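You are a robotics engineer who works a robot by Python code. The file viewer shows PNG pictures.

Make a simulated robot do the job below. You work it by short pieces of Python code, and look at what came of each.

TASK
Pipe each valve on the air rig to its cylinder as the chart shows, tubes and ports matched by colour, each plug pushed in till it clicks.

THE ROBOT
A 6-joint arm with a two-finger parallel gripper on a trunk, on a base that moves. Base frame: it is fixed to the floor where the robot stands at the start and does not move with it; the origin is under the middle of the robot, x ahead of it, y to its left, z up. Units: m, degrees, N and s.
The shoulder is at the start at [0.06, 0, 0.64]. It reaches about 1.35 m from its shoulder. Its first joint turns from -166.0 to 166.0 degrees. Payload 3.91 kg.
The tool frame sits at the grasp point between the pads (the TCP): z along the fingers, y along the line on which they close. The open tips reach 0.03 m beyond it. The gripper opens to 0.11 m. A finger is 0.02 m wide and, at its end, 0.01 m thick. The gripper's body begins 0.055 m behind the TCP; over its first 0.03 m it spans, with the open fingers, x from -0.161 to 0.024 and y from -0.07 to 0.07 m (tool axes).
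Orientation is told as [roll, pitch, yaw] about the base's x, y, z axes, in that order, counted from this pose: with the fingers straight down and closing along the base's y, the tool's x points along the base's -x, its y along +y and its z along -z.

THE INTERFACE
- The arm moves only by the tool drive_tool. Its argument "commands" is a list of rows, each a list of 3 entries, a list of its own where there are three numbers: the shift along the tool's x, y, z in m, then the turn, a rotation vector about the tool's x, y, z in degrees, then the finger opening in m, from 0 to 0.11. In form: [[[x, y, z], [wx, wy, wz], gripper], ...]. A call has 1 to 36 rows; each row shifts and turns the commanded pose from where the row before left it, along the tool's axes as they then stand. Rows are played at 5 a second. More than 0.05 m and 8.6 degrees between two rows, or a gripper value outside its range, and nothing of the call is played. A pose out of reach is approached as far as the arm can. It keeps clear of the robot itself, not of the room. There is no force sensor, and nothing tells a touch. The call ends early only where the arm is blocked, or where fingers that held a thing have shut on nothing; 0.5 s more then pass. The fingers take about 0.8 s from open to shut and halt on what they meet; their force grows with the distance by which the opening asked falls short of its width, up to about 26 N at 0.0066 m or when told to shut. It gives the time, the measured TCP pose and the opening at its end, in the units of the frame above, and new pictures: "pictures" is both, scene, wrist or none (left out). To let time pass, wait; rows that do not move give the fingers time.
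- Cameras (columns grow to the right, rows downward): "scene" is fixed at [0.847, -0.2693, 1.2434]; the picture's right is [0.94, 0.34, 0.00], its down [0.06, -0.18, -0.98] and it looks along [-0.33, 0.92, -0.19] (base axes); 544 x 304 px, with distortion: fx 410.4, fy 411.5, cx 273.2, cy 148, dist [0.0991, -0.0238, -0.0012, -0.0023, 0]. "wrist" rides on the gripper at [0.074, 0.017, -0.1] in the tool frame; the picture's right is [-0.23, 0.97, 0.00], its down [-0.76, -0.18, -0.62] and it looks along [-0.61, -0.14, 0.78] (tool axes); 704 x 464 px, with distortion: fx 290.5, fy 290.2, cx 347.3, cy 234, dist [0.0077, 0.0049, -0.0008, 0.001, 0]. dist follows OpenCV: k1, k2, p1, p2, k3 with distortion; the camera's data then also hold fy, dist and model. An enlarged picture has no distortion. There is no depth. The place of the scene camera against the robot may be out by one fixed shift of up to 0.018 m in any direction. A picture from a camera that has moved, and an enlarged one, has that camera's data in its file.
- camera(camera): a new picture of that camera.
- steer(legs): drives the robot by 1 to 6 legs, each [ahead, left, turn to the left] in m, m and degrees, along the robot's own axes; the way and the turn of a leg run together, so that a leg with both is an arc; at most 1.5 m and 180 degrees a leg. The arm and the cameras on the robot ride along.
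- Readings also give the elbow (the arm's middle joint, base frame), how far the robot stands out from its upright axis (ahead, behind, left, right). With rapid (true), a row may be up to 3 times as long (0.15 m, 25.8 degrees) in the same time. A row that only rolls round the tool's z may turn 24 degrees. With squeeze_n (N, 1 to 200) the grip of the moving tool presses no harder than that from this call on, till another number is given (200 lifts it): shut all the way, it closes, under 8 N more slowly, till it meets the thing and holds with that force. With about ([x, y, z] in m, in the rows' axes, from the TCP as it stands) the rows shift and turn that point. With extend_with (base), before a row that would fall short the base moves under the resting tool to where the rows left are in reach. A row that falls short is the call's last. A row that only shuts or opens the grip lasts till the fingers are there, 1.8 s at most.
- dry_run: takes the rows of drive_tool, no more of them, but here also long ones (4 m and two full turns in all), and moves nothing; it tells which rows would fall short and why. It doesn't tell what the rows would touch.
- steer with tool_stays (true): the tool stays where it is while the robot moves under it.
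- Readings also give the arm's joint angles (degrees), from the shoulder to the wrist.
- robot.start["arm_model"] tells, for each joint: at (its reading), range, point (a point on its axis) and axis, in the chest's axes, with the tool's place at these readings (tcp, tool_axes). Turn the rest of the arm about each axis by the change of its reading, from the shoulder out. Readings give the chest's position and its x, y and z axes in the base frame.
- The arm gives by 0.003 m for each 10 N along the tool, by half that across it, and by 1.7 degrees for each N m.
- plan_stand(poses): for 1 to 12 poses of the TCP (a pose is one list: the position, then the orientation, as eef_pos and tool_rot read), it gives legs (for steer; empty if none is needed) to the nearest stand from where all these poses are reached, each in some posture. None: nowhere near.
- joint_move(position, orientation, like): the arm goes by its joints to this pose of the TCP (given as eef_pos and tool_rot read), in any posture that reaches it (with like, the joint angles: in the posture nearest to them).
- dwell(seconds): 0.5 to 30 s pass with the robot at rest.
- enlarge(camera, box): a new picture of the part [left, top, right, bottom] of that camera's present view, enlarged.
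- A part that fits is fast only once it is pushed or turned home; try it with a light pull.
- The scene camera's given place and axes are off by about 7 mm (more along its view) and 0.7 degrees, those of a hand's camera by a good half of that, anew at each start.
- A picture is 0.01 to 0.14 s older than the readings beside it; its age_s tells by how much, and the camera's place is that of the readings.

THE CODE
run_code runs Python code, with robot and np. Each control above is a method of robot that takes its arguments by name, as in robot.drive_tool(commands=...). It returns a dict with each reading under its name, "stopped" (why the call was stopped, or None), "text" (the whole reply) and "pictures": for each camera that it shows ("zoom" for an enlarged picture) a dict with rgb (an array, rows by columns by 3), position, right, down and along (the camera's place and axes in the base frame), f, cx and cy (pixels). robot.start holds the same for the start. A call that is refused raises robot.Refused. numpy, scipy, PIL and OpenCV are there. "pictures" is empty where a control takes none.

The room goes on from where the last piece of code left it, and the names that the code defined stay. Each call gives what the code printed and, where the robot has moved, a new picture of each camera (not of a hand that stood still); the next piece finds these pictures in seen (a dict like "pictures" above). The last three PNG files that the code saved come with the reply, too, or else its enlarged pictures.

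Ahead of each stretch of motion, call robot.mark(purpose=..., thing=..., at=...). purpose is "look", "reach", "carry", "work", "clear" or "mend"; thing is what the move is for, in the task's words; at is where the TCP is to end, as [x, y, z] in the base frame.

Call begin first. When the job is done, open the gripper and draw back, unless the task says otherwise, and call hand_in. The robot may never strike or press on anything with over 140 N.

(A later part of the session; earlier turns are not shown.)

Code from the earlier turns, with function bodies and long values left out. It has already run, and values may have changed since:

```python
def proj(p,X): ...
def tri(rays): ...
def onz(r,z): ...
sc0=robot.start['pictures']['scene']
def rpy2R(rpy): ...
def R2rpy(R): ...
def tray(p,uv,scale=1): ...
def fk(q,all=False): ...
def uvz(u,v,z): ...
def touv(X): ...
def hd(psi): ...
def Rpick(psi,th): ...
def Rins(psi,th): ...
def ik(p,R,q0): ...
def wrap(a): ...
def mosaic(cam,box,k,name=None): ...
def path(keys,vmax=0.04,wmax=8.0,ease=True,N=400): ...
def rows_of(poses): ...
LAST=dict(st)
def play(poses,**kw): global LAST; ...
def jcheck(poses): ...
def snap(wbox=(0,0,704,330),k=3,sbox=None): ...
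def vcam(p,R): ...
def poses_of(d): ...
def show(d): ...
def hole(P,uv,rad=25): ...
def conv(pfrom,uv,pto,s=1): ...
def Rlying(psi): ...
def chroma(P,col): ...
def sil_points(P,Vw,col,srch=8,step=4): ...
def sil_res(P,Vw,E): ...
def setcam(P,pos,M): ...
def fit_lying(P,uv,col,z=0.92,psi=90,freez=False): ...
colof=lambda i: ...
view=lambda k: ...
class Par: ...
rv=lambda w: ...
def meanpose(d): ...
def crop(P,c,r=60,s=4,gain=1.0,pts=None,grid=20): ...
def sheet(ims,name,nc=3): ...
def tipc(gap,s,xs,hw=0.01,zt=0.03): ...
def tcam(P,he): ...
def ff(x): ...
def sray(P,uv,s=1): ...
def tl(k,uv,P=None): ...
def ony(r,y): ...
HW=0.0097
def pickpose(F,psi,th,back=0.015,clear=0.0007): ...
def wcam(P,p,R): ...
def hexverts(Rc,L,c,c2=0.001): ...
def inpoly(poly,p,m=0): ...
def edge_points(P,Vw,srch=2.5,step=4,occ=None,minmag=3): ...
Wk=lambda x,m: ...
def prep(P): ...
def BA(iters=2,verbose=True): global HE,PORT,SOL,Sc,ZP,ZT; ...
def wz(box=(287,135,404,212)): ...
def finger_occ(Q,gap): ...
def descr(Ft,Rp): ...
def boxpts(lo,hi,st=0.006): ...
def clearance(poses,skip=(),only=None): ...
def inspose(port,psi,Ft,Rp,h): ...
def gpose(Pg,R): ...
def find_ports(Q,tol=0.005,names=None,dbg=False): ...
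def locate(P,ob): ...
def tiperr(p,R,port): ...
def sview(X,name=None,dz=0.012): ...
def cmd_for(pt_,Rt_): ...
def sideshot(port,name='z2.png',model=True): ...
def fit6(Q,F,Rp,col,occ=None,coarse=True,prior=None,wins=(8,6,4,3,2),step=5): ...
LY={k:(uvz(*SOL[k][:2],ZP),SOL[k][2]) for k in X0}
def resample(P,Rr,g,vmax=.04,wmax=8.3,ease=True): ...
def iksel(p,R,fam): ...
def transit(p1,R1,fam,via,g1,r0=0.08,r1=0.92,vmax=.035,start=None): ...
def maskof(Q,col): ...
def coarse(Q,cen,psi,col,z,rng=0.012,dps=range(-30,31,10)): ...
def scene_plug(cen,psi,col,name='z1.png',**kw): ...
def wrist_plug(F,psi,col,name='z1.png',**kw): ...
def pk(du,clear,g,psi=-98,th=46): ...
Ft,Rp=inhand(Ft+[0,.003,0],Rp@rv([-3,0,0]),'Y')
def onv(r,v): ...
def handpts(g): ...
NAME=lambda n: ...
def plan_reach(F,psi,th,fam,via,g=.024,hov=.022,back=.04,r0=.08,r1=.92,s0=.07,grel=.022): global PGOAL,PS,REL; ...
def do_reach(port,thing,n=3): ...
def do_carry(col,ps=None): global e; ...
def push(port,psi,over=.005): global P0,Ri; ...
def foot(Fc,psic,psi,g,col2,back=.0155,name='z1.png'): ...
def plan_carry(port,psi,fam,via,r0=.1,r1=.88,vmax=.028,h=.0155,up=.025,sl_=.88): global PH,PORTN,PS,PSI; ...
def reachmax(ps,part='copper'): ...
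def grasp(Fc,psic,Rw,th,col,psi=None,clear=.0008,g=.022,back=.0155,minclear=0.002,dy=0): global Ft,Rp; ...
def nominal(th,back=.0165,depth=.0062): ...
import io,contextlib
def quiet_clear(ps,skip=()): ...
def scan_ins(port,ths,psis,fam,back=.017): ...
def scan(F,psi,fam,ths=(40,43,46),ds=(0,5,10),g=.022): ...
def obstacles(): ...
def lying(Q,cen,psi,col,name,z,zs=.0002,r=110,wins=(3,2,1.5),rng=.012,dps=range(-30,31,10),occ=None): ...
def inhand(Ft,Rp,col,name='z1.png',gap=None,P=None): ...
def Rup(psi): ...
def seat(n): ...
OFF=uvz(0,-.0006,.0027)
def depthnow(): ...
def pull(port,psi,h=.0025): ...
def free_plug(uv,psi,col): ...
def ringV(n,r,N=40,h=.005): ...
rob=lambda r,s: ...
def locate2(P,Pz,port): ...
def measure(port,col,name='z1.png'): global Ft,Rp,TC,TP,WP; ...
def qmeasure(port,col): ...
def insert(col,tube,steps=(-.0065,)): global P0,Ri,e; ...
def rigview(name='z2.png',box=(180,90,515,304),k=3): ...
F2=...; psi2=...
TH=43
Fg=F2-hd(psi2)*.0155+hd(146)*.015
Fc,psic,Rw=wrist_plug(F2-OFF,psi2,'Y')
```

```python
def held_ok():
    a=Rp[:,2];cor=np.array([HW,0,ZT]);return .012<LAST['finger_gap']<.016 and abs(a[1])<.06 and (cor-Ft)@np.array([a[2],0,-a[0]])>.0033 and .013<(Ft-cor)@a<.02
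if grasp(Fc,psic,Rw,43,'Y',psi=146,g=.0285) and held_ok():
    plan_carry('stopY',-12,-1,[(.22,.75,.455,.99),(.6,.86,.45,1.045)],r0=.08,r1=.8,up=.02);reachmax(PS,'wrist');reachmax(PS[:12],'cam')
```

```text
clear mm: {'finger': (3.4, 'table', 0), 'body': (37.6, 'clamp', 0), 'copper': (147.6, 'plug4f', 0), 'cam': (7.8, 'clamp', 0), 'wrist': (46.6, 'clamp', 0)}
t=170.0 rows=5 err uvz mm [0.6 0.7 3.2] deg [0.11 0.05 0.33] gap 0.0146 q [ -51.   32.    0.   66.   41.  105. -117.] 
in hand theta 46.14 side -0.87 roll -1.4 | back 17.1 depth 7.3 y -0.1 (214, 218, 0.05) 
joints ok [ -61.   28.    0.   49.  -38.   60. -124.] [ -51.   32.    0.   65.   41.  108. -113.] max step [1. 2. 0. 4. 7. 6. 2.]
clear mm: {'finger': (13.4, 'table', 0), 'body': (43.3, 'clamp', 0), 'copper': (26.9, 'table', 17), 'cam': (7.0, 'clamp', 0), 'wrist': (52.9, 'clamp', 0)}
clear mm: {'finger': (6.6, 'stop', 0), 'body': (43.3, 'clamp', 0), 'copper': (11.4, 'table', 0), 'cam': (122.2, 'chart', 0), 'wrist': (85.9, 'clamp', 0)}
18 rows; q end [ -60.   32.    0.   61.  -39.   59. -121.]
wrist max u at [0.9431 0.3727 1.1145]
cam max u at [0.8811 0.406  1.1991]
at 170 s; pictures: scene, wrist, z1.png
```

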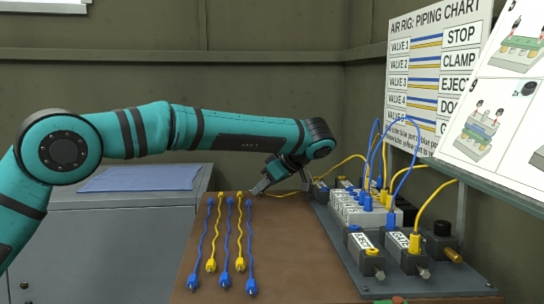

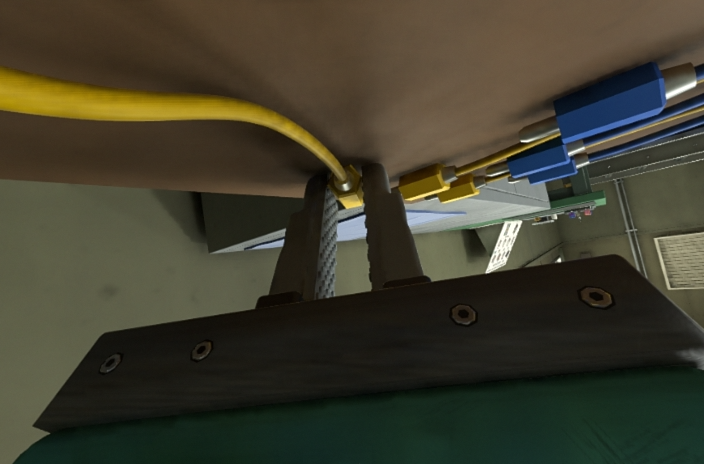

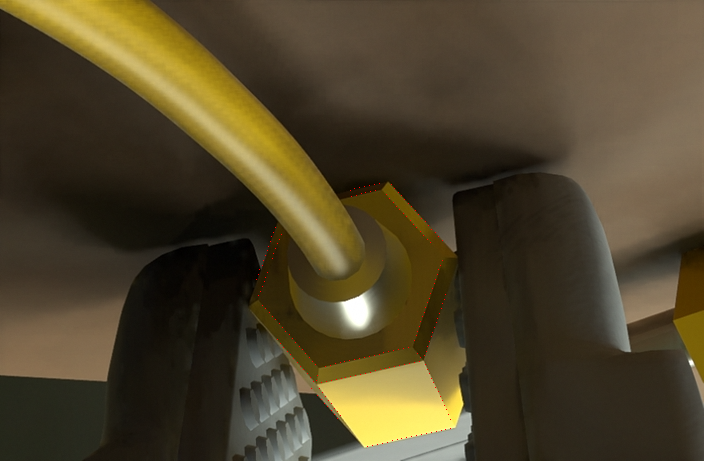

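```python
plan_carry('stopY',-12,-1,[(.22,.735,.46,.99),(.6,.85,.45,1.045)],r0=.08,r1=.8,up=.02)
do_carry('Y')
```

```text
joints ok [ -62.   28.    0.   52.  -38.   60. -124.] [ -51.   32.    0.   65.   41.  108. -113.] max step [1. 2. 0. 3. 7. 6. 2.]
clear mm: {'finger': (13.7, 'table', 0), 'body': (44.4, 'clamp', 0), 'copper': (26.9, 'table', 17), 'cam': (8.1, 'clamp', 0), 'wrist': (53.9, 'clamp', 0)}
clear mm: {'finger': (6.6, 'stop', 0), 'body': (43.3, 'clamp', 0), 'copper': (11.4, 'table', 0), 'cam': (122.2, 'chart', 0), 'wrist': (85.9, 'clamp', 0)}
18 rows; q end [ -60.   32.    0.   61.  -39.   59. -121.]
t=174.1 rows=18 err uvz mm [-1.4  0.1  3.7] deg [ 0.25 -0.02  0.15] gap 0.0145 q [ -60.   31.    0.   60.  -38.   60. -122.] 
in hand theta 46.55 side -0.11 roll -1.4 | back 17.1 depth 7.3 y -0.1 (204, 207, 0.06) 
ports 2 plugs {'doorY': (80, 0.26), 'doorB': (40, 0.1), 'v1Y': (54, 0.35)} rim 2 1.2 | vs cmd [-0.  -0.6  3.5]
tip-port mm [-0.22 -0.23  4.38] tilt [-0.47 -0.53]
at 174 s; pictures: scene, wrist, z1.png, z2.png, z3.png
```

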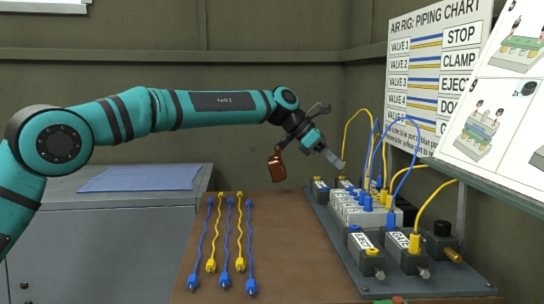

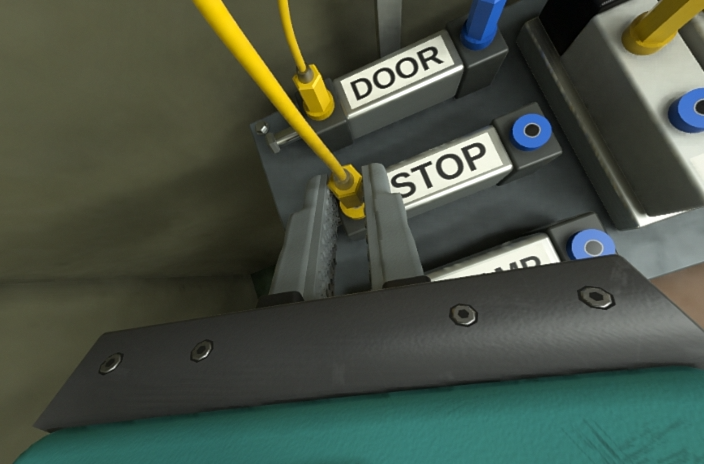

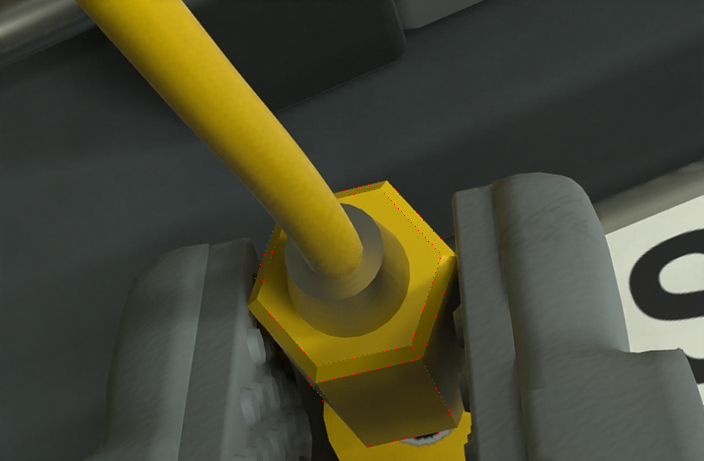

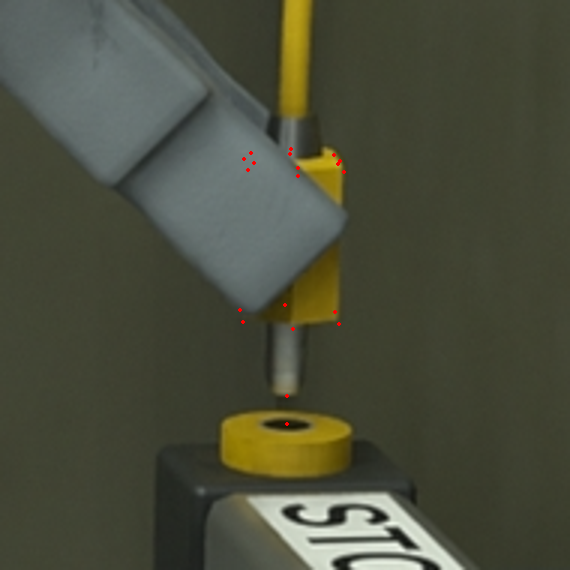

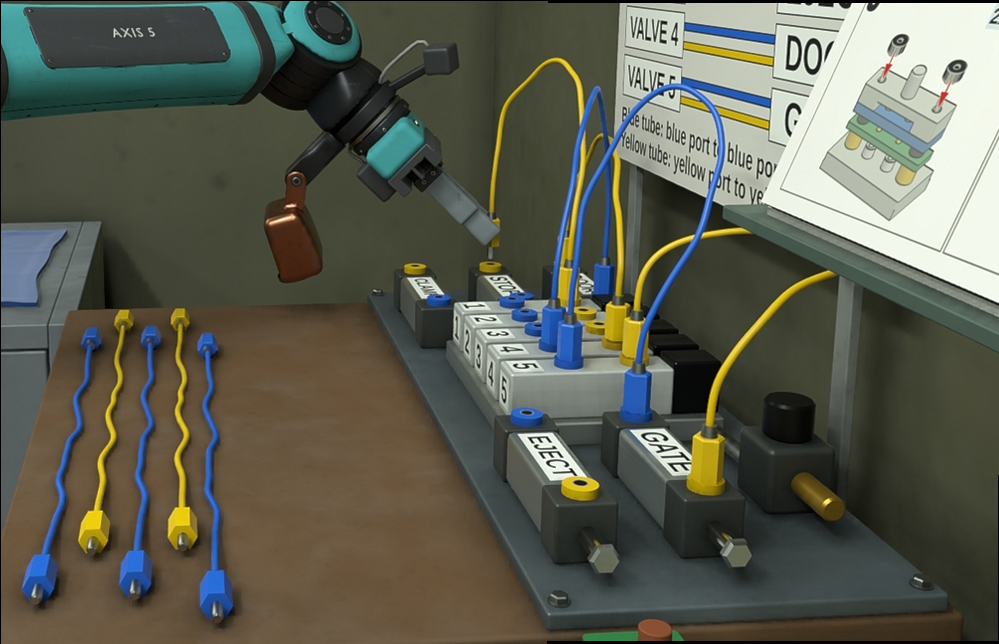

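```python
insert('Y',6,(-.0035,-.0045,-.0055,-.0075))
```

```text
t=175.5 rows=5 err uvz mm [-2.5 -0.4  7.7] deg [ 0.1  -0.44 -0.15] gap 0.0145 q [ -60.   31.    0.   62.  -40.   58. -120.] 
  cmd -3.5 tip [  0.14  -0.14 -11.36] theta 46.59 side -0.09 roll -1.4 | back 17.1 depth 7.3 y -0.1
t=175.8 rows=1 err uvz mm [-2.7 -0.4  8.5] deg [ 0.1  -0.44 -0.15] gap 0.0145 q [ -60.   31.    0.   62.  -40.   58. -120.] 
  cmd -4.5 tip [  0.13  -0.14 -11.59] theta 46.60 side -0.09 roll -1.4 | back 17.1 depth 7.3 y -0.1
t=176.4 rows=1 err uvz mm [-2.2 -0.   8.4] deg [ 0.1  -0.44 -0.15] gap 0.0145 q [ -60.   31.    0.   62.  -40.   58. -120.] 
  cmd -5.5 tip [  0.22  -0.13 -13.17] theta 46.56 side -0.11 roll -1.4 | back 17.1 depth 7.3 y -0.1
t=176.9 rows=1 err uvz mm [-2.6 -0.  10.3] deg [ 0.26 -0.68 -0.03] gap 0.0145 q [ -60.   31.    0.   62.  -40.   57. -119.] 
  cmd -7.5 tip [  0.23  -0.13 -13.15] theta 46.55 side -0.12 roll -1.4 | back 17.1 depth 7.3 y -0.1
t=177.4 rows=1 err uvz mm [-0.1 -0.4  0.6] deg [ 0.14  0.07 -0.22] gap 0.0145 q [ -60.   31.    0.   62.  -39.   58. -120.] 
in hand theta 46.60 side -0.08 roll -1.4 | back 17.1 depth 7.3 y -0.1 (205, 208, 0.05) 
ports 1 plugs {'doorY': (104, 0.2)} rim 0 0.0 | vs cmd [ 0.8 -0.8 -0.3]
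tip-port mm [  0.12  -0.19 -13.26] tilt [-0.17 -0.04]
seated and holds
at 178 s; pictures: scene, wrist, z1.png, z2.png
```

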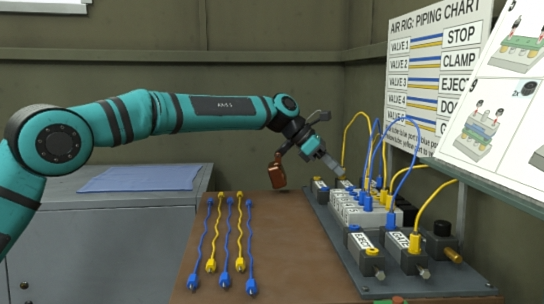

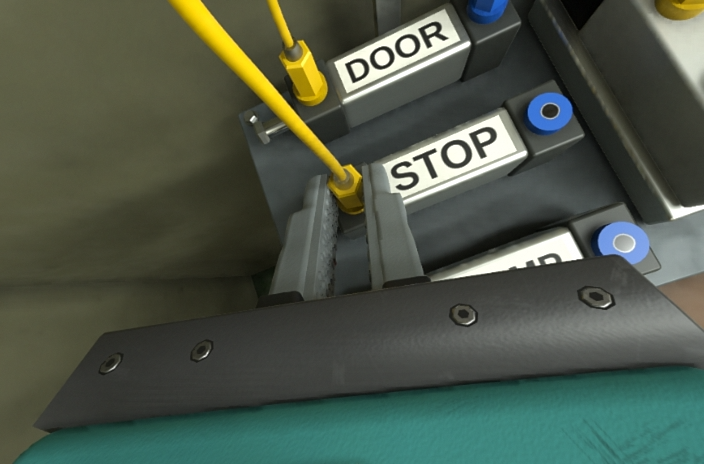

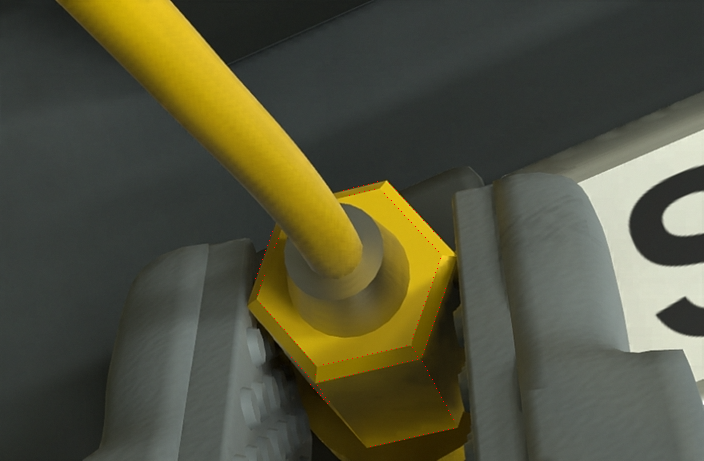

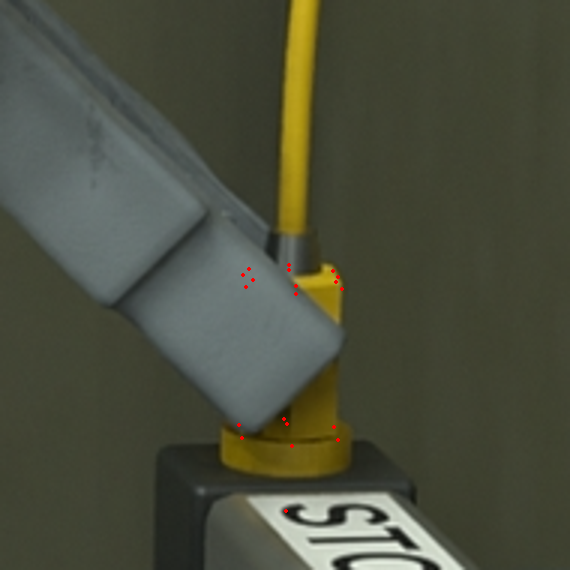

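```python
for s_,th,F_ in [(-120,42,uvz(.747,.076,ZP)),(-128,42,uvz(.747,.076,ZP)),(-125,42,uvz(.69,.076,ZP))]:
    p,R=pickpose(F_,s_,th);ps=transit(p,R,1,[(.5,.75,.25,1.1)],.02);print(s_,np.round(iksel(p,R,1)),quiet_clear([(p,R,.028)]),robot.dry_run(commands=rows_of(ps[1::2]+[ps[-1]]))['text'])
F2,psi2=LY.pop((5,'f'));TH=40
plan_reach(F2,psi2,TH,-1,[(.5,.80,.44,1.03),(.88,.705,.38,.975)],g=.022,grel=.022,back=.045,s0=.17,r0=.2,r1=.95);reachmax(PS,'wrist')
```

```text
-120 [-43.  24.   0.  80. -32. 112. 136.] finger:0(table) cam:17(manifold) would fall short: row 16, 17, 18, 19 (row 16: joint 5 at its end (1 is at the shoulder); short by 0.012 m and 11.0 degrees; another posture of the arm reaches the last pose; with extend_with the robot looks for a place from which the rows are in reach)
-128 [-42.  25.   0.  77. -28. 116. 141.] finger:0(table) body:19(eject) cam:2(manifold) would fall short: row 15, 16, 17, 18, 19, 20, 21 (row 15: joint 5 at its end (1 is at the shoulder); short by 0.011 m and 11.0 degrees; no clear posture reaches the last pose from here; it does with the base 0.0 m ahead and 0.1 to the left; it does with the tool turned by [15.0, -3.0, 0.0] degrees about the base axes; with extend_with the robot looks for a place from which the rows are in reach)
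-125 [-44.  19.   0.  86. -29. 113. 142.] finger:0(table) would fall short: row 16, 17, 18, 19, 20, 21 (row 16: joint 5 at its end (1 is at the shoulder); short by 0.019 m and 16.0 degrees; no clear posture reaches the last pose from here; it does with the base 0.071 m ahead and 0.071 to the left; it does with the tool turned by [15.0, -3.0, 0.0] degrees about the base axes; with extend_with the robot looks for a place from which the rows are in reach)
joints ok [ -62.    9.    0.   61.  -39.   59. -120.] [-45.  31.   0.  98.  54.  71. -88.] max step [2. 3. 0. 4. 7. 3. 3.]
clear mm: {'finger': (3.3, 'stopY', 0), 'body': (57.7, 'clamp', 0), 'copper': (23.2, 'table', 0), 'cam': (42.8, 'table', 17), 'wrist': (86.4, 'table', 17)}
clear mm: {'finger': (0.5, 'table', 0), 'body': (46.4, 'table', 0), 'copper': (146.4, 'plug3f', 0), 'cam': (20.8, 'table', 0), 'wrist': (64.4, 'table', 0)}
18 rows; every row is in reach
wrist max u at [0.8806 0.4848 1.1046]
at 178 s; pictures: scene, wrist
```

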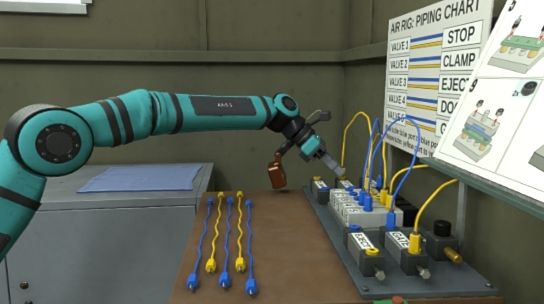

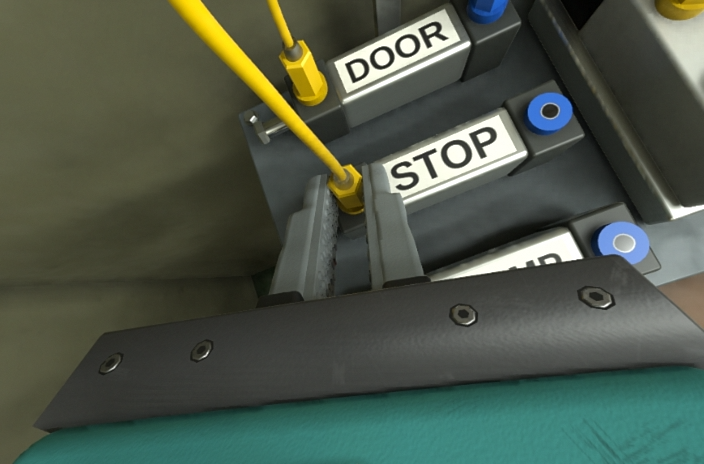

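```python
for F_ in (uvz(.72,.155,ZP),uvz(.747,.076,ZP),uvz(.69,.076,ZP)): scan(F_,-120,1,ths=(42,),ds=(0,5,10))
do_reach('stopY','blue tube, far plug')
Fc,psic,Rw=wrist_plug(F2-OFF,psi2,'B','z3.png');foot(Fc,psic,psic,.022,'Y')
```

```text
42 -120 [ 79. -29. 116. 141.] finger:0(table)
42 -115 [ 81. -31. 113. 137.] finger:0(table)
42 -110 [ 82. -34. 110. 134.] finger:0(table)
42 -120 [ 80. -32. 113. 136.] finger:0(table) cam:17(manifold)
42 -115 [ 81. -35. 110. 132.] finger:0(table) cam:22(plate)
42 -110 [ 83. -37. 107. 129.] finger:0(table) cam:24(plate)
42 -120 [ 88. -31. 111. 138.] finger:0(table)
42 -115 [ 89. -33. 109. 135.] finger:0(table)
42 -110 [ 90. -36. 106. 132.] finger:0(table)
t=179.3 rows=5 err uvz mm [0.  1.  2.9] deg [-0.02 -0.19  0.13] gap 0.0215 q [ -62.   26.    0.   66.  -35.   62. -118.] 
t=183.0 rows=15 err uvz mm [-0.9 -0.7  3.5] deg [-0.3  -0.19  0.01] gap 0.0215 q [-45.   9.   0.  98.  53.  63. -91.] 
plug [0.7022 0.391  0.9193] psi 88.4 pitch 0.3 roll 0.2 (365, 372, 0.1) tries 1
h -0.005 a -0.003 [(np.float64(23.0), np.float64(26.0))]
h -0.005 a 0.003 [(np.float64(23.0), np.float64(26.0))]
h -0.003 a -0.003 [(np.float64(22.5), np.float64(25.5))]
h -0.003 a 0.003 [(np.float64(22.5), np.float64(25.5))]
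at 183 s; pictures: scene, wrist, z3.png, z1.png
```

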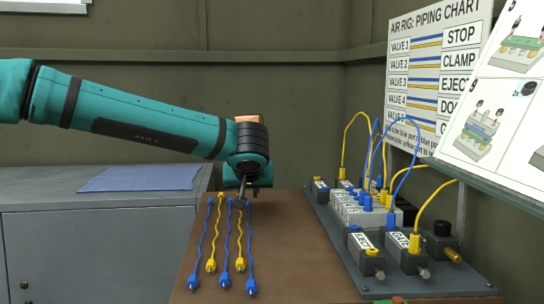

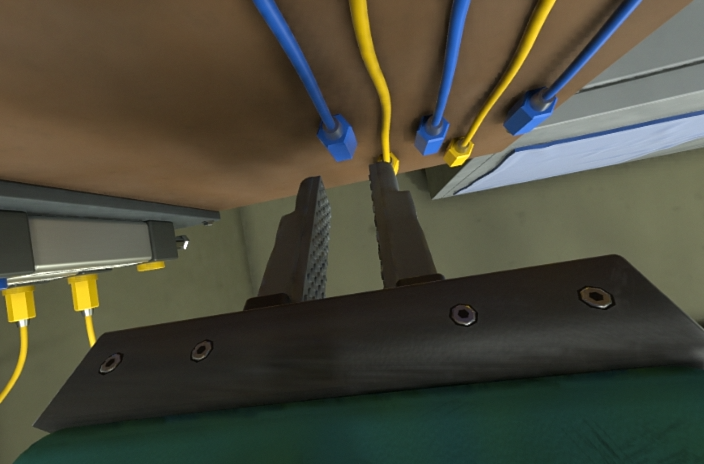

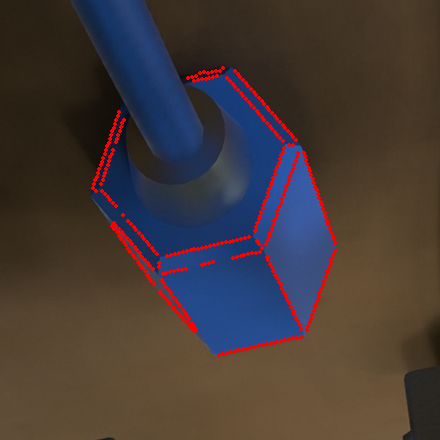

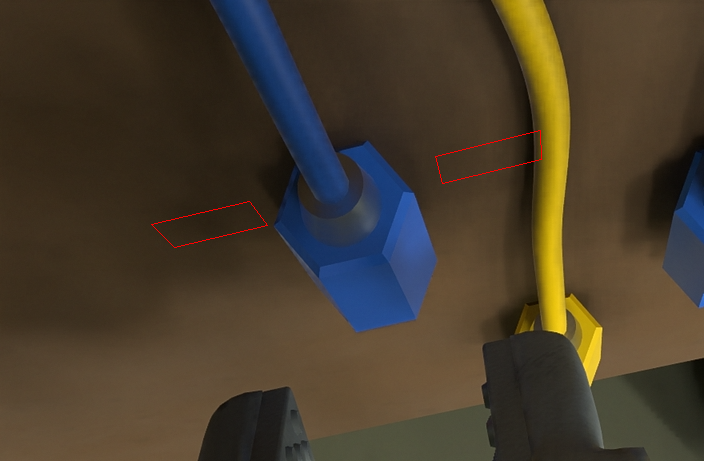

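```python
def plan_ok():
    with contextlib.redirect_stdout(io.StringIO()): return jcheck(PS) and clearance([(a+OFF,b,c) for a,b,c in PS])>.004
if grasp(Fc,psic,Rw,40,'B',dy=-.002) and held_ok():
    plan_carry('stopB',-3,-1,[(.22,.73,.35,.99),(.6,.86,.335,1.04)],r0=.08,r1=.8,up=.02)
    if plan_ok(): do_carry('B')
```

```text
clear mm: {'finger': (3.4, 'table', 0), 'body': (49.2, 'table', 0), 'copper': (149.5, 'plug3f', 0), 'cam': (23.6, 'table', 0), 'wrist': (67.2, 'table', 0)}
t=184.5 rows=5 err uvz mm [-0.2 -1.1  2.9] deg [-0.   -0.06  0.09] gap 0.0149 q [-44.  10.   0. 100.  54.  62. -93.] 
in hand theta 40.67 side -0.46 roll 0.4 | back 15.1 depth 6.4 y -0.1 (229, 232, 0.06) 
joints ok [ -53.   10.    0.   67.  -25.   52. -141.] [-43.  25.   0.  99.  54.  68. -90.] max step [1. 2. 0. 4. 6. 3. 4.]
clear mm: {'finger': (13.3, 'table', 0), 'body': (59.2, 'table', 0), 'copper': (43.8, 'table', 19), 'cam': (33.6, 'table', 0), 'wrist': (77.1, 'table', 0)}
clear mm: {'finger': (5.9, 'stop', 0), 'body': (49.6, 'clampB', 0), 'copper': (28.3, 'table', 0), 'cam': (108.2, 'chart', 0), 'wrist': (94.0, 'clampB', 0)}
20 rows; q end [ -52.   25.    0.   71.  -26.   51. -139.]
t=189.0 rows=20 err uvz mm [-0.1 -0.5  2.5] deg [ 0.24  0.16 -0.1 ] gap 0.0149 q [ -52.   24.    0.   69.  -25.   53. -140.] 
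in hand theta 40.96 side -0.58 roll 0.8 | back 15.1 depth 6.4 y -0.1 (231, 236, 0.05) 
ports 4 plugs {'v4Y': (32, 0.83), 'doorY': (123, 0.31), 'doorB': (111, 0.11), 'v1Y': (97, 0.33), 'stopY': (68, 0.2)} rim 11 2.0 | vs cmd [-0.3 -0.5  2.7]
tip-port mm [-0.54  0.23  3.42] tilt [-0.46  0.27]
at 189 s; pictures: scene, wrist, z1.png, z2.png, z3.png
```

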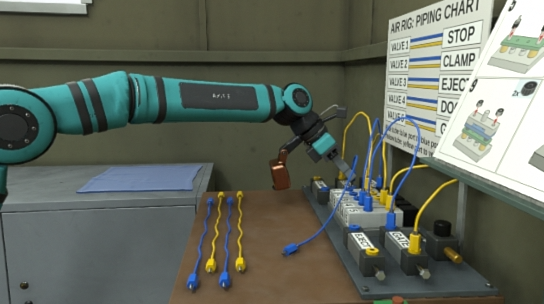

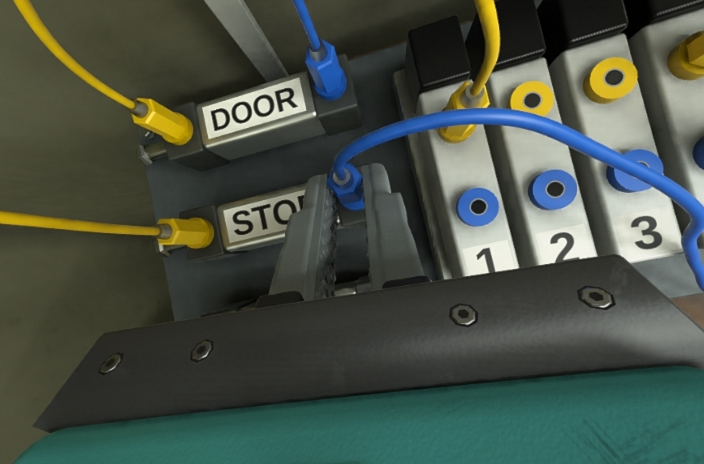

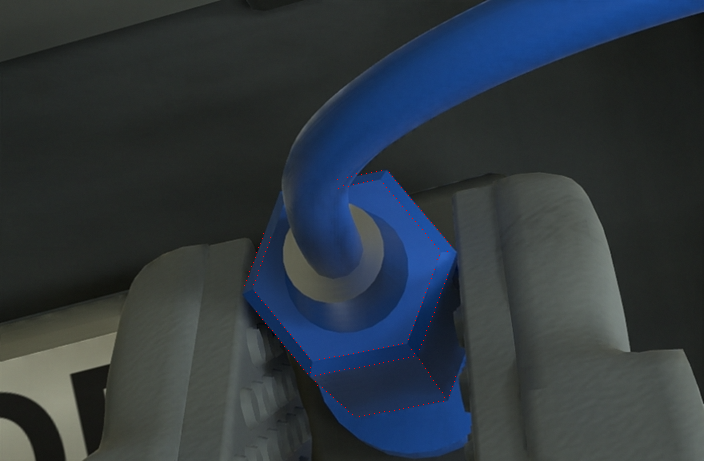

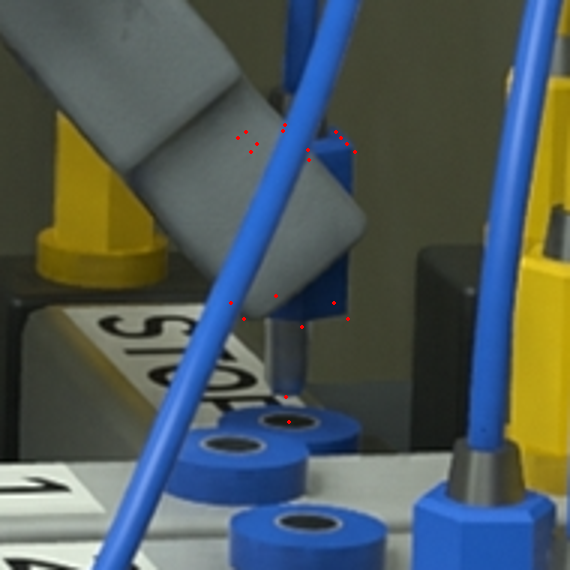

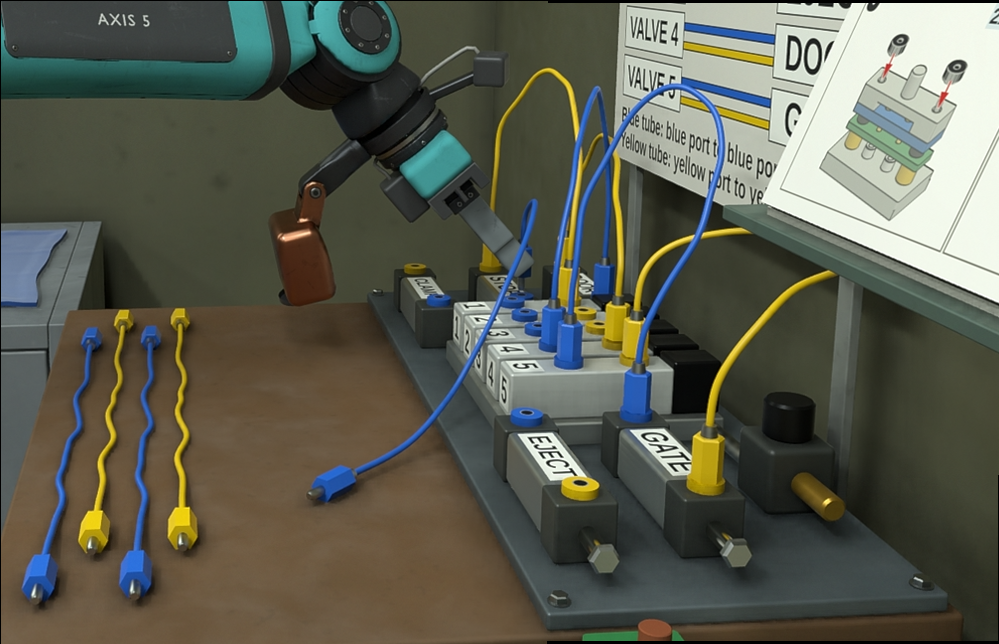

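```python
if insert('B',5,(-.0075,)):
    LY.pop((5,'n'));cen=onz(sray(sc0,(291,249)),ZP);F2,psi2,_=scene_plug(cen,-130,'B','z3.png');scan(F2,psi2,1,ths=(41,),ds=(10,15,20))
```

```text
t=190.5 rows=5 err uvz mm [-3.2  0.4  9.1] deg [ 0.23 -0.56  0.09] gap 0.0149 q [ -52.   24.    0.   72.  -26.   50. -139.] 
  cmd -7.5 tip [  0.17  -0.02 -13.  ] theta 41.03 side -0.50 roll 0.8 | back 15.1 depth 6.4 y -0.1
t=191.1 rows=1 err uvz mm [-0.6  0.5 -0.6] deg [0.04 0.34 0.09] gap 0.0149 q [ -52.   24.    0.   71.  -26.   51. -140.] 
in hand theta 41.08 side -0.47 roll 0.8 | back 15.1 depth 6.4 y -0.1 (231, 234, 0.05) 
ports 5 plugs {'doorY': (148, 0.31), 'doorB': (137, 0.17), 'v1Y': (125, 0.36), 'stopY': (99, 0.2)} rim 25 3.3 | vs cmd [ 0.6 -0.5 -0.8]
tip-port mm [  0.07  -0.07 -13.01] tilt [-0.28 -0.24]
seated and holds
plug [0.7586 0.0929 0.9222] psi -136.7 pitch -0.2 roll -0.5 (99, 99, 0.06) tries 1
41 -127 [ 75. -30. 118. 140.] finger:0(table) body:13(valves) cam:-8(valves)
41 -122 [ 76. -32. 115. 137.] finger:0(table) body:17(valves) cam:-1(manifold)
41 -117 [ 78. -34. 113. 133.] finger:0(table) body:22(valves) cam:8(manifold)
at 191 s; pictures: scene, wrist, z1.png, z2.png, z3.png
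```

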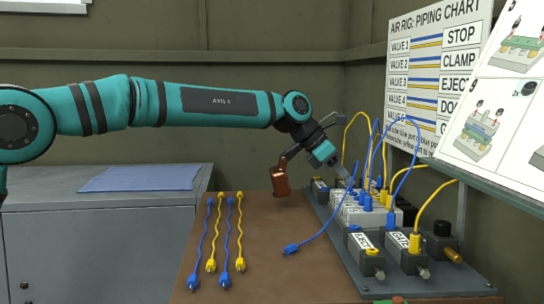

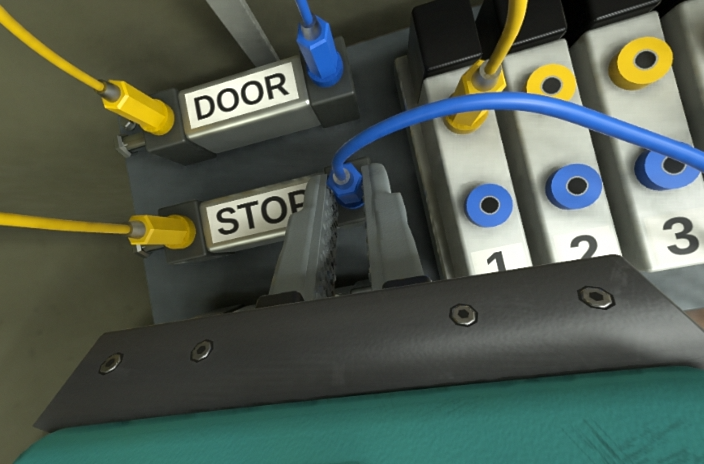

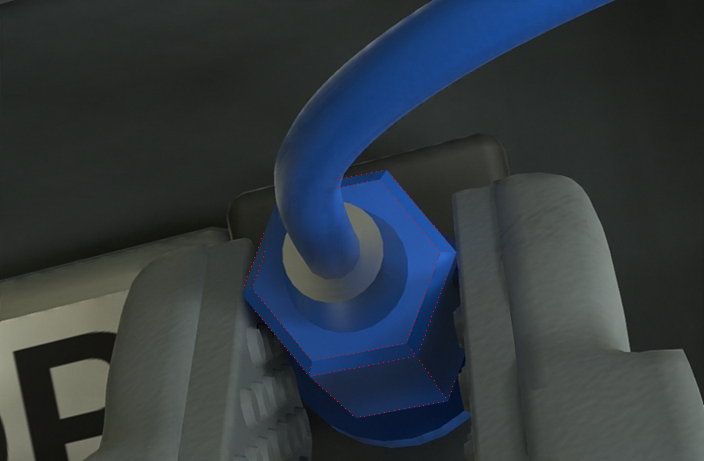

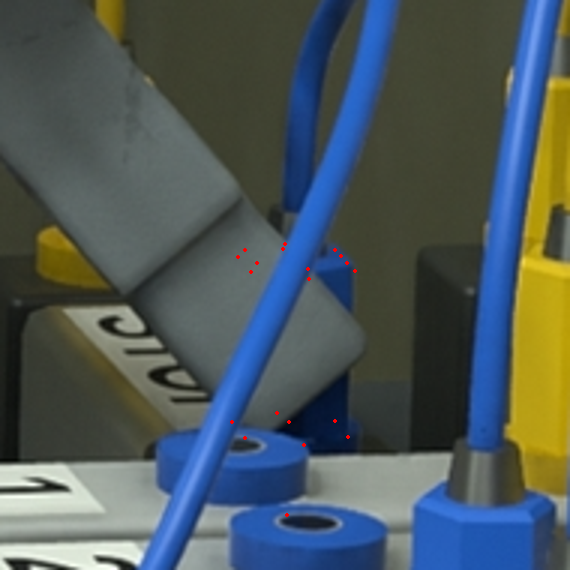

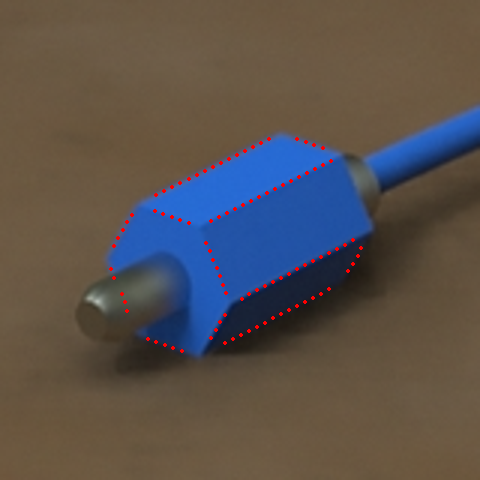

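```python
TH=43;Fg=F2-hd(psi2)*.0155+hd(-114)*.015
plan_reach(Fg,-114,TH,1,[(.3,.78,.32,1.05),(.6,.71,.18,1.03),(.9,.755,.105,.97)],g=.031,grel=.022,back=.045,s0=.08,r0=.1,r1=1,hov=.02);reachmax(PS);reachmax(PS[20:],'wrist')
```

```text
joints ok [ -58.   10.    0.   71.  -35.   51. -139.] [-45.  24.   0.  83. -26. 112. 130.] max step [1. 3. 0. 3. 1. 3. 9.]
clear mm: {'finger': (4.4, 'stopB', 0), 'body': (35.2, 'valves', 37), 'copper': (41.2, 'table', 0), 'cam': (20.2, 'valves', 37), 'wrist': (61.4, 'valves', 37)}
clear mm: {'finger': (0.5, 'table', 0), 'body': (26.8, 'valves', 0), 'copper': (138.1, 'eject', 0), 'cam': (15.9, 'manifold', 0), 'wrist': (46.4, 'valves', 0)}
38 rows; every row is in reach
copper max u at [0.8835 0.1637 1.1331]
wrist max u at [0.9087 0.2516 1.1004]
at 191 s; pictures: scene, wrist
```

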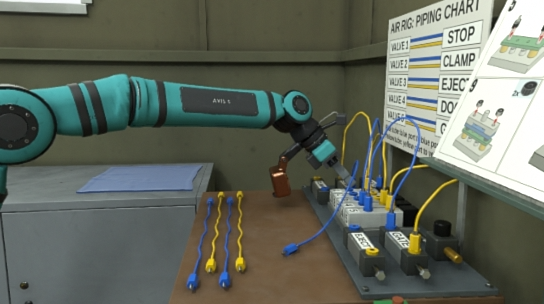

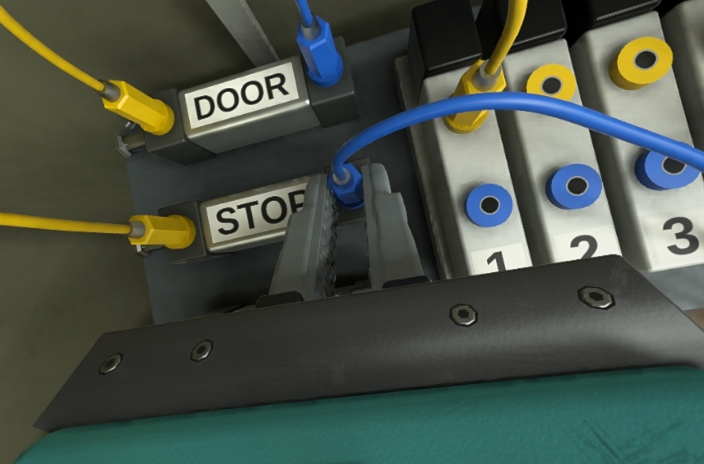

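```python
do_reach('stopB','blue tube, free plug')
Fc,psic,Rw=wrist_plug(F2-OFF,psi2,'B');rigview();scan(Fc+OFF,psic,1,ths=(43,),ds=(17,19,21))
```

```text
t=192.8 rows=5 err uvz mm [-0.3 -0.1  1.9] deg [ 0.11 -0.25  0.06] gap 0.0215 q [ -55.   18.    0.   75.  -27.   54. -136.] 
t=200.3 rows=35 err uvz mm [0.1 0.9 1.4] deg [-0.   0.   0.1] gap 0.0309 q [-45.  24.   0.  77. -35. 111. 130.] 
plug [0.7583 0.0933 0.9203] psi -136.9 pitch 0.2 roll 0.1 (362, 366, 0.06) tries 1
43 -120 [ 77. -32. 113. 136.] finger:1(table) body:22(valves) cam:6(manifold)
43 -118 [ 77. -33. 112. 134.] finger:1(table) body:23(valves) cam:8(manifold)
43 -116 [ 78. -33. 111. 133.] finger:1(table) cam:12(manifold)
at 200 s; pictures: scene, wrist, z1.png, z2.png
```

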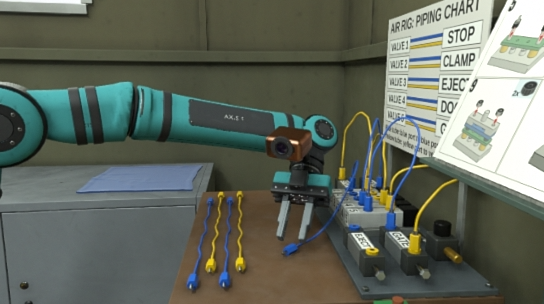

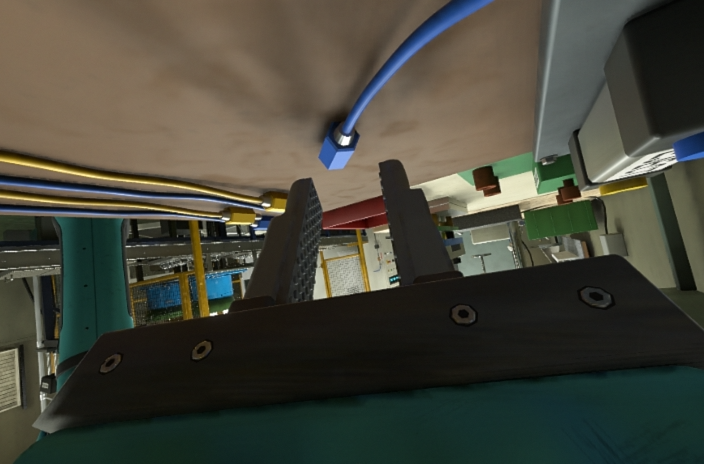

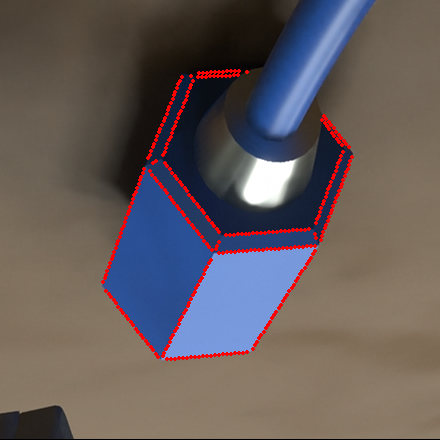

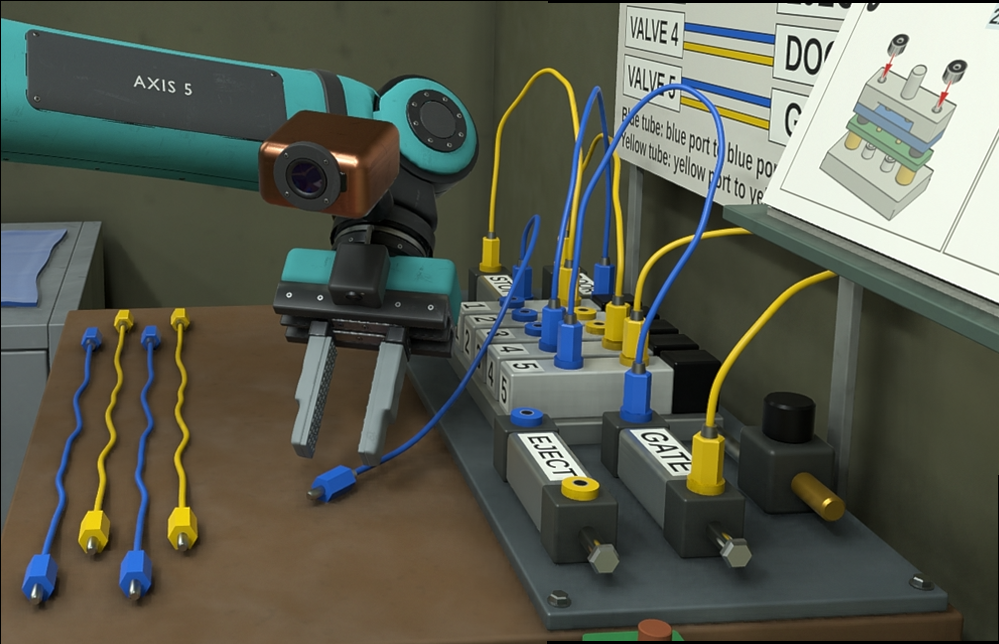

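```python
if grasp(Fc,psic,Rw,43,'B',psi=-118,g=.031) and held_ok():
    plan_carry('v1B',31,1,[(.22,.775,.13,.985),(.6,.85,.245,1.05)],r0=.0,r1=.8,up=.02)
    if plan_ok(): do_carry('B')
```

```text
clear mm: {'finger': (4.4, 'table', 0), 'body': (24.7, 'valves', 0), 'copper': (141.7, 'valves', 0), 'cam': (10.6, 'manifold', 0), 'wrist': (46.5, 'valves', 0)}
t=201.9 rows=5 err uvz mm [-0.6 -1.   2.4] deg [-0.06  0.11  0.23] gap 0.0146 q [-44.  25.   0.  78. -33. 112. 134.] 
in hand theta 44.25 side -1.33 roll -2.4 | back 18.6 depth 6.7 y -0.2 (195, 199, 0.05) 
joints ok [-44.  13.   0.  74. -32.  40. 134.] [-43.  25.   0.  80.  13. 112. 161.] max step [0. 2. 0. 2. 4. 8. 3.]
clear mm: {'finger': (14.1, 'table', 0), 'body': (30.1, 'valves', 0), 'copper': (48.9, 'table', 16), 'cam': (11.6, 'valves', 0), 'wrist': (54.5, 'valves', 0)}
clear mm: {'finger': (6.7, 'v2B', 0), 'body': (46.3, 'v4B', 0), 'copper': (33.4, 'table', 0), 'cam': (126.7, 'chart', 0), 'wrist': (96.8, 'v4B', 0)}
17 rows; q end [-43.  18.   0.  81.  13.  39. 160.]
t=205.8 rows=17 err uvz mm [-0.6 -0.   2.5] deg [ 0.17 -0.32  0.07] gap 0.0145 q [-43.  17.   0.  80.  13.  40. 160.] 
in hand theta 44.71 side -0.16 roll -2.8 | back 18.6 depth 6.7 y -0.1 (181, 189, 0.09) 
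ports 6 plugs {'v5Y': (156, 0.3), 'v4Y': (99, 1.28), 'v4B': (29, 0.54), 'doorB': (44, 0.26), 'v1Y': (97, 0.29), 'stopY': (72, 0.11), 'stopB': (75, 0.29)} rim 1 2.1 | vs cmd [-0.1 -0.8  2.4]
tip-port mm [ 0.13 -0.68  3.39] tilt [ 0.4  -1.12]
at 206 s; pictures: scene, wrist, z1.png, z2.png, z3.png
```

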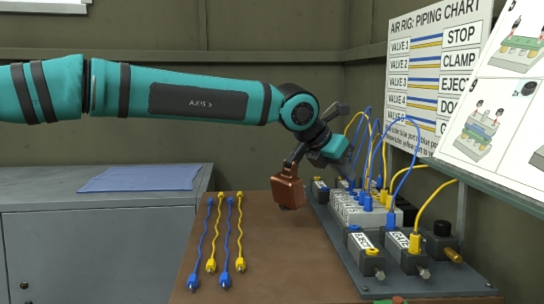

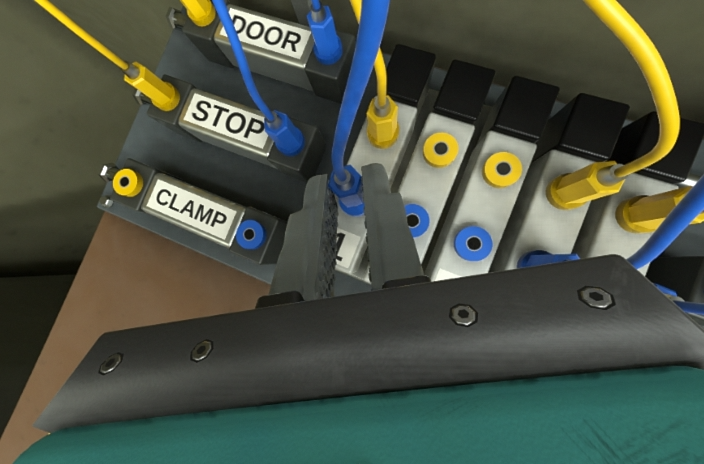

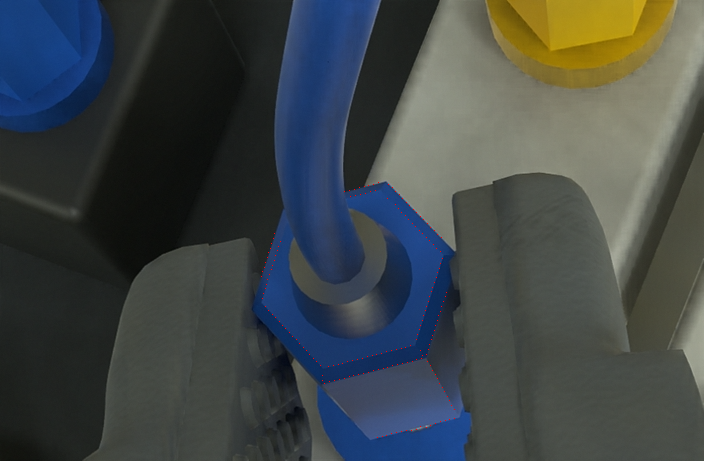

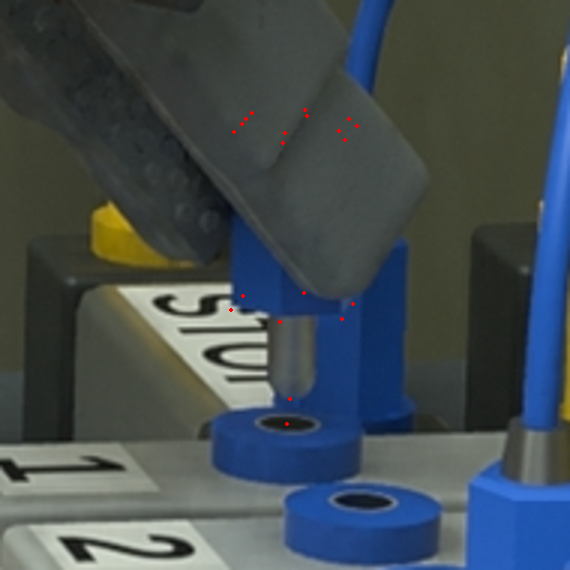

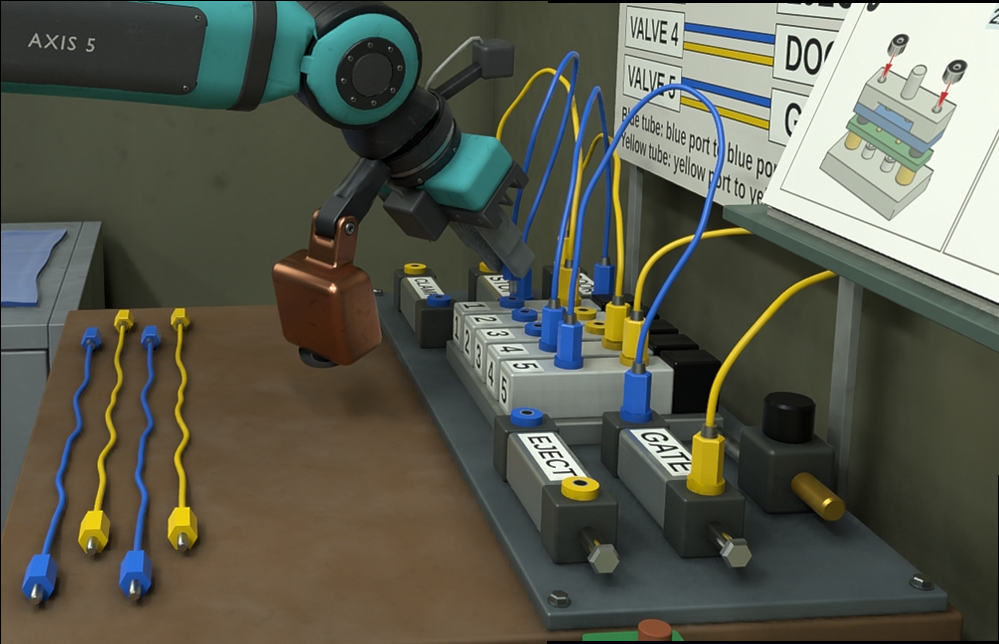

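```python
if insert('B',5,(-.0075,)):
    F2,psi2=LY.pop((4,'f'));TH=40
    plan_reach(F2,psi2,TH,-1,[(.3,.76,.27,1.06),(.6,.68,.36,1.04),(.9,.68,.45,.975)],g=.022,grel=.022,back=.05,s0=.08,r0=.1);reachmax(PS)
```

```text
t=207.2 rows=5 err uvz mm [-2.5 -1.4  8.6] deg [ 0.22 -0.47  0.  ] gap 0.0145 q [-43.  17.   0.  81.  15.  38. 159.] 
  cmd -7.5 tip [  0.15   0.12 -13.12] theta 44.73 side -0.18 roll -2.8 | back 18.6 depth 6.7 y -0.1
t=207.8 rows=1 err uvz mm [-0.3 -0.2 -1.1] deg [-0.37  0.23 -0.14] gap 0.0145 q [-43.  17.   0.  81.  14.  39. 159.] 
in hand theta 44.78 side -0.16 roll -2.8 | back 18.6 depth 6.7 y -0.1 (189, 189, 0.07) 
ports 6 plugs {'v5Y': (91, 0.18), 'v4Y': (121, 1.36), 'v1Y': (97, 0.26), 'stopY': (91, 0.08), 'stopB': (87, 0.3)} rim 3 1.1 | vs cmd [ 0.8 -0.2 -1. ]
tip-port mm [  0.05   0.04 -13.09] tilt [-0.49 -0.32]
seated and holds
joints ok [-51.   1.   0.  81.  14.  40. -87.] [-42.  17.   0.  97.  53.  61. 159.] max step [ 1.  3.  0.  3.  2.  1. 10.]
clear mm: {'finger': (5.1, 'v1B', 0), 'body': (56.7, 'plug3f', 31), 'copper': (46.2, 'table', 0), 'cam': (42.8, 'table', 31), 'wrist': (86.4, 'table', 31)}
clear mm: {'finger': (0.5, 'table', 0), 'body': (36.1, 'plug3f', 0), 'copper': (146.8, 'plug2f', 0), 'cam': (20.8, 'table', 0), 'wrist': (64.4, 'table', 0)}
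32 rows; every row is in reach
copper max u at [0.8279 0.3064 1.1569]
at 208 s; pictures: scene, wrist, z1.png, z2.png
```

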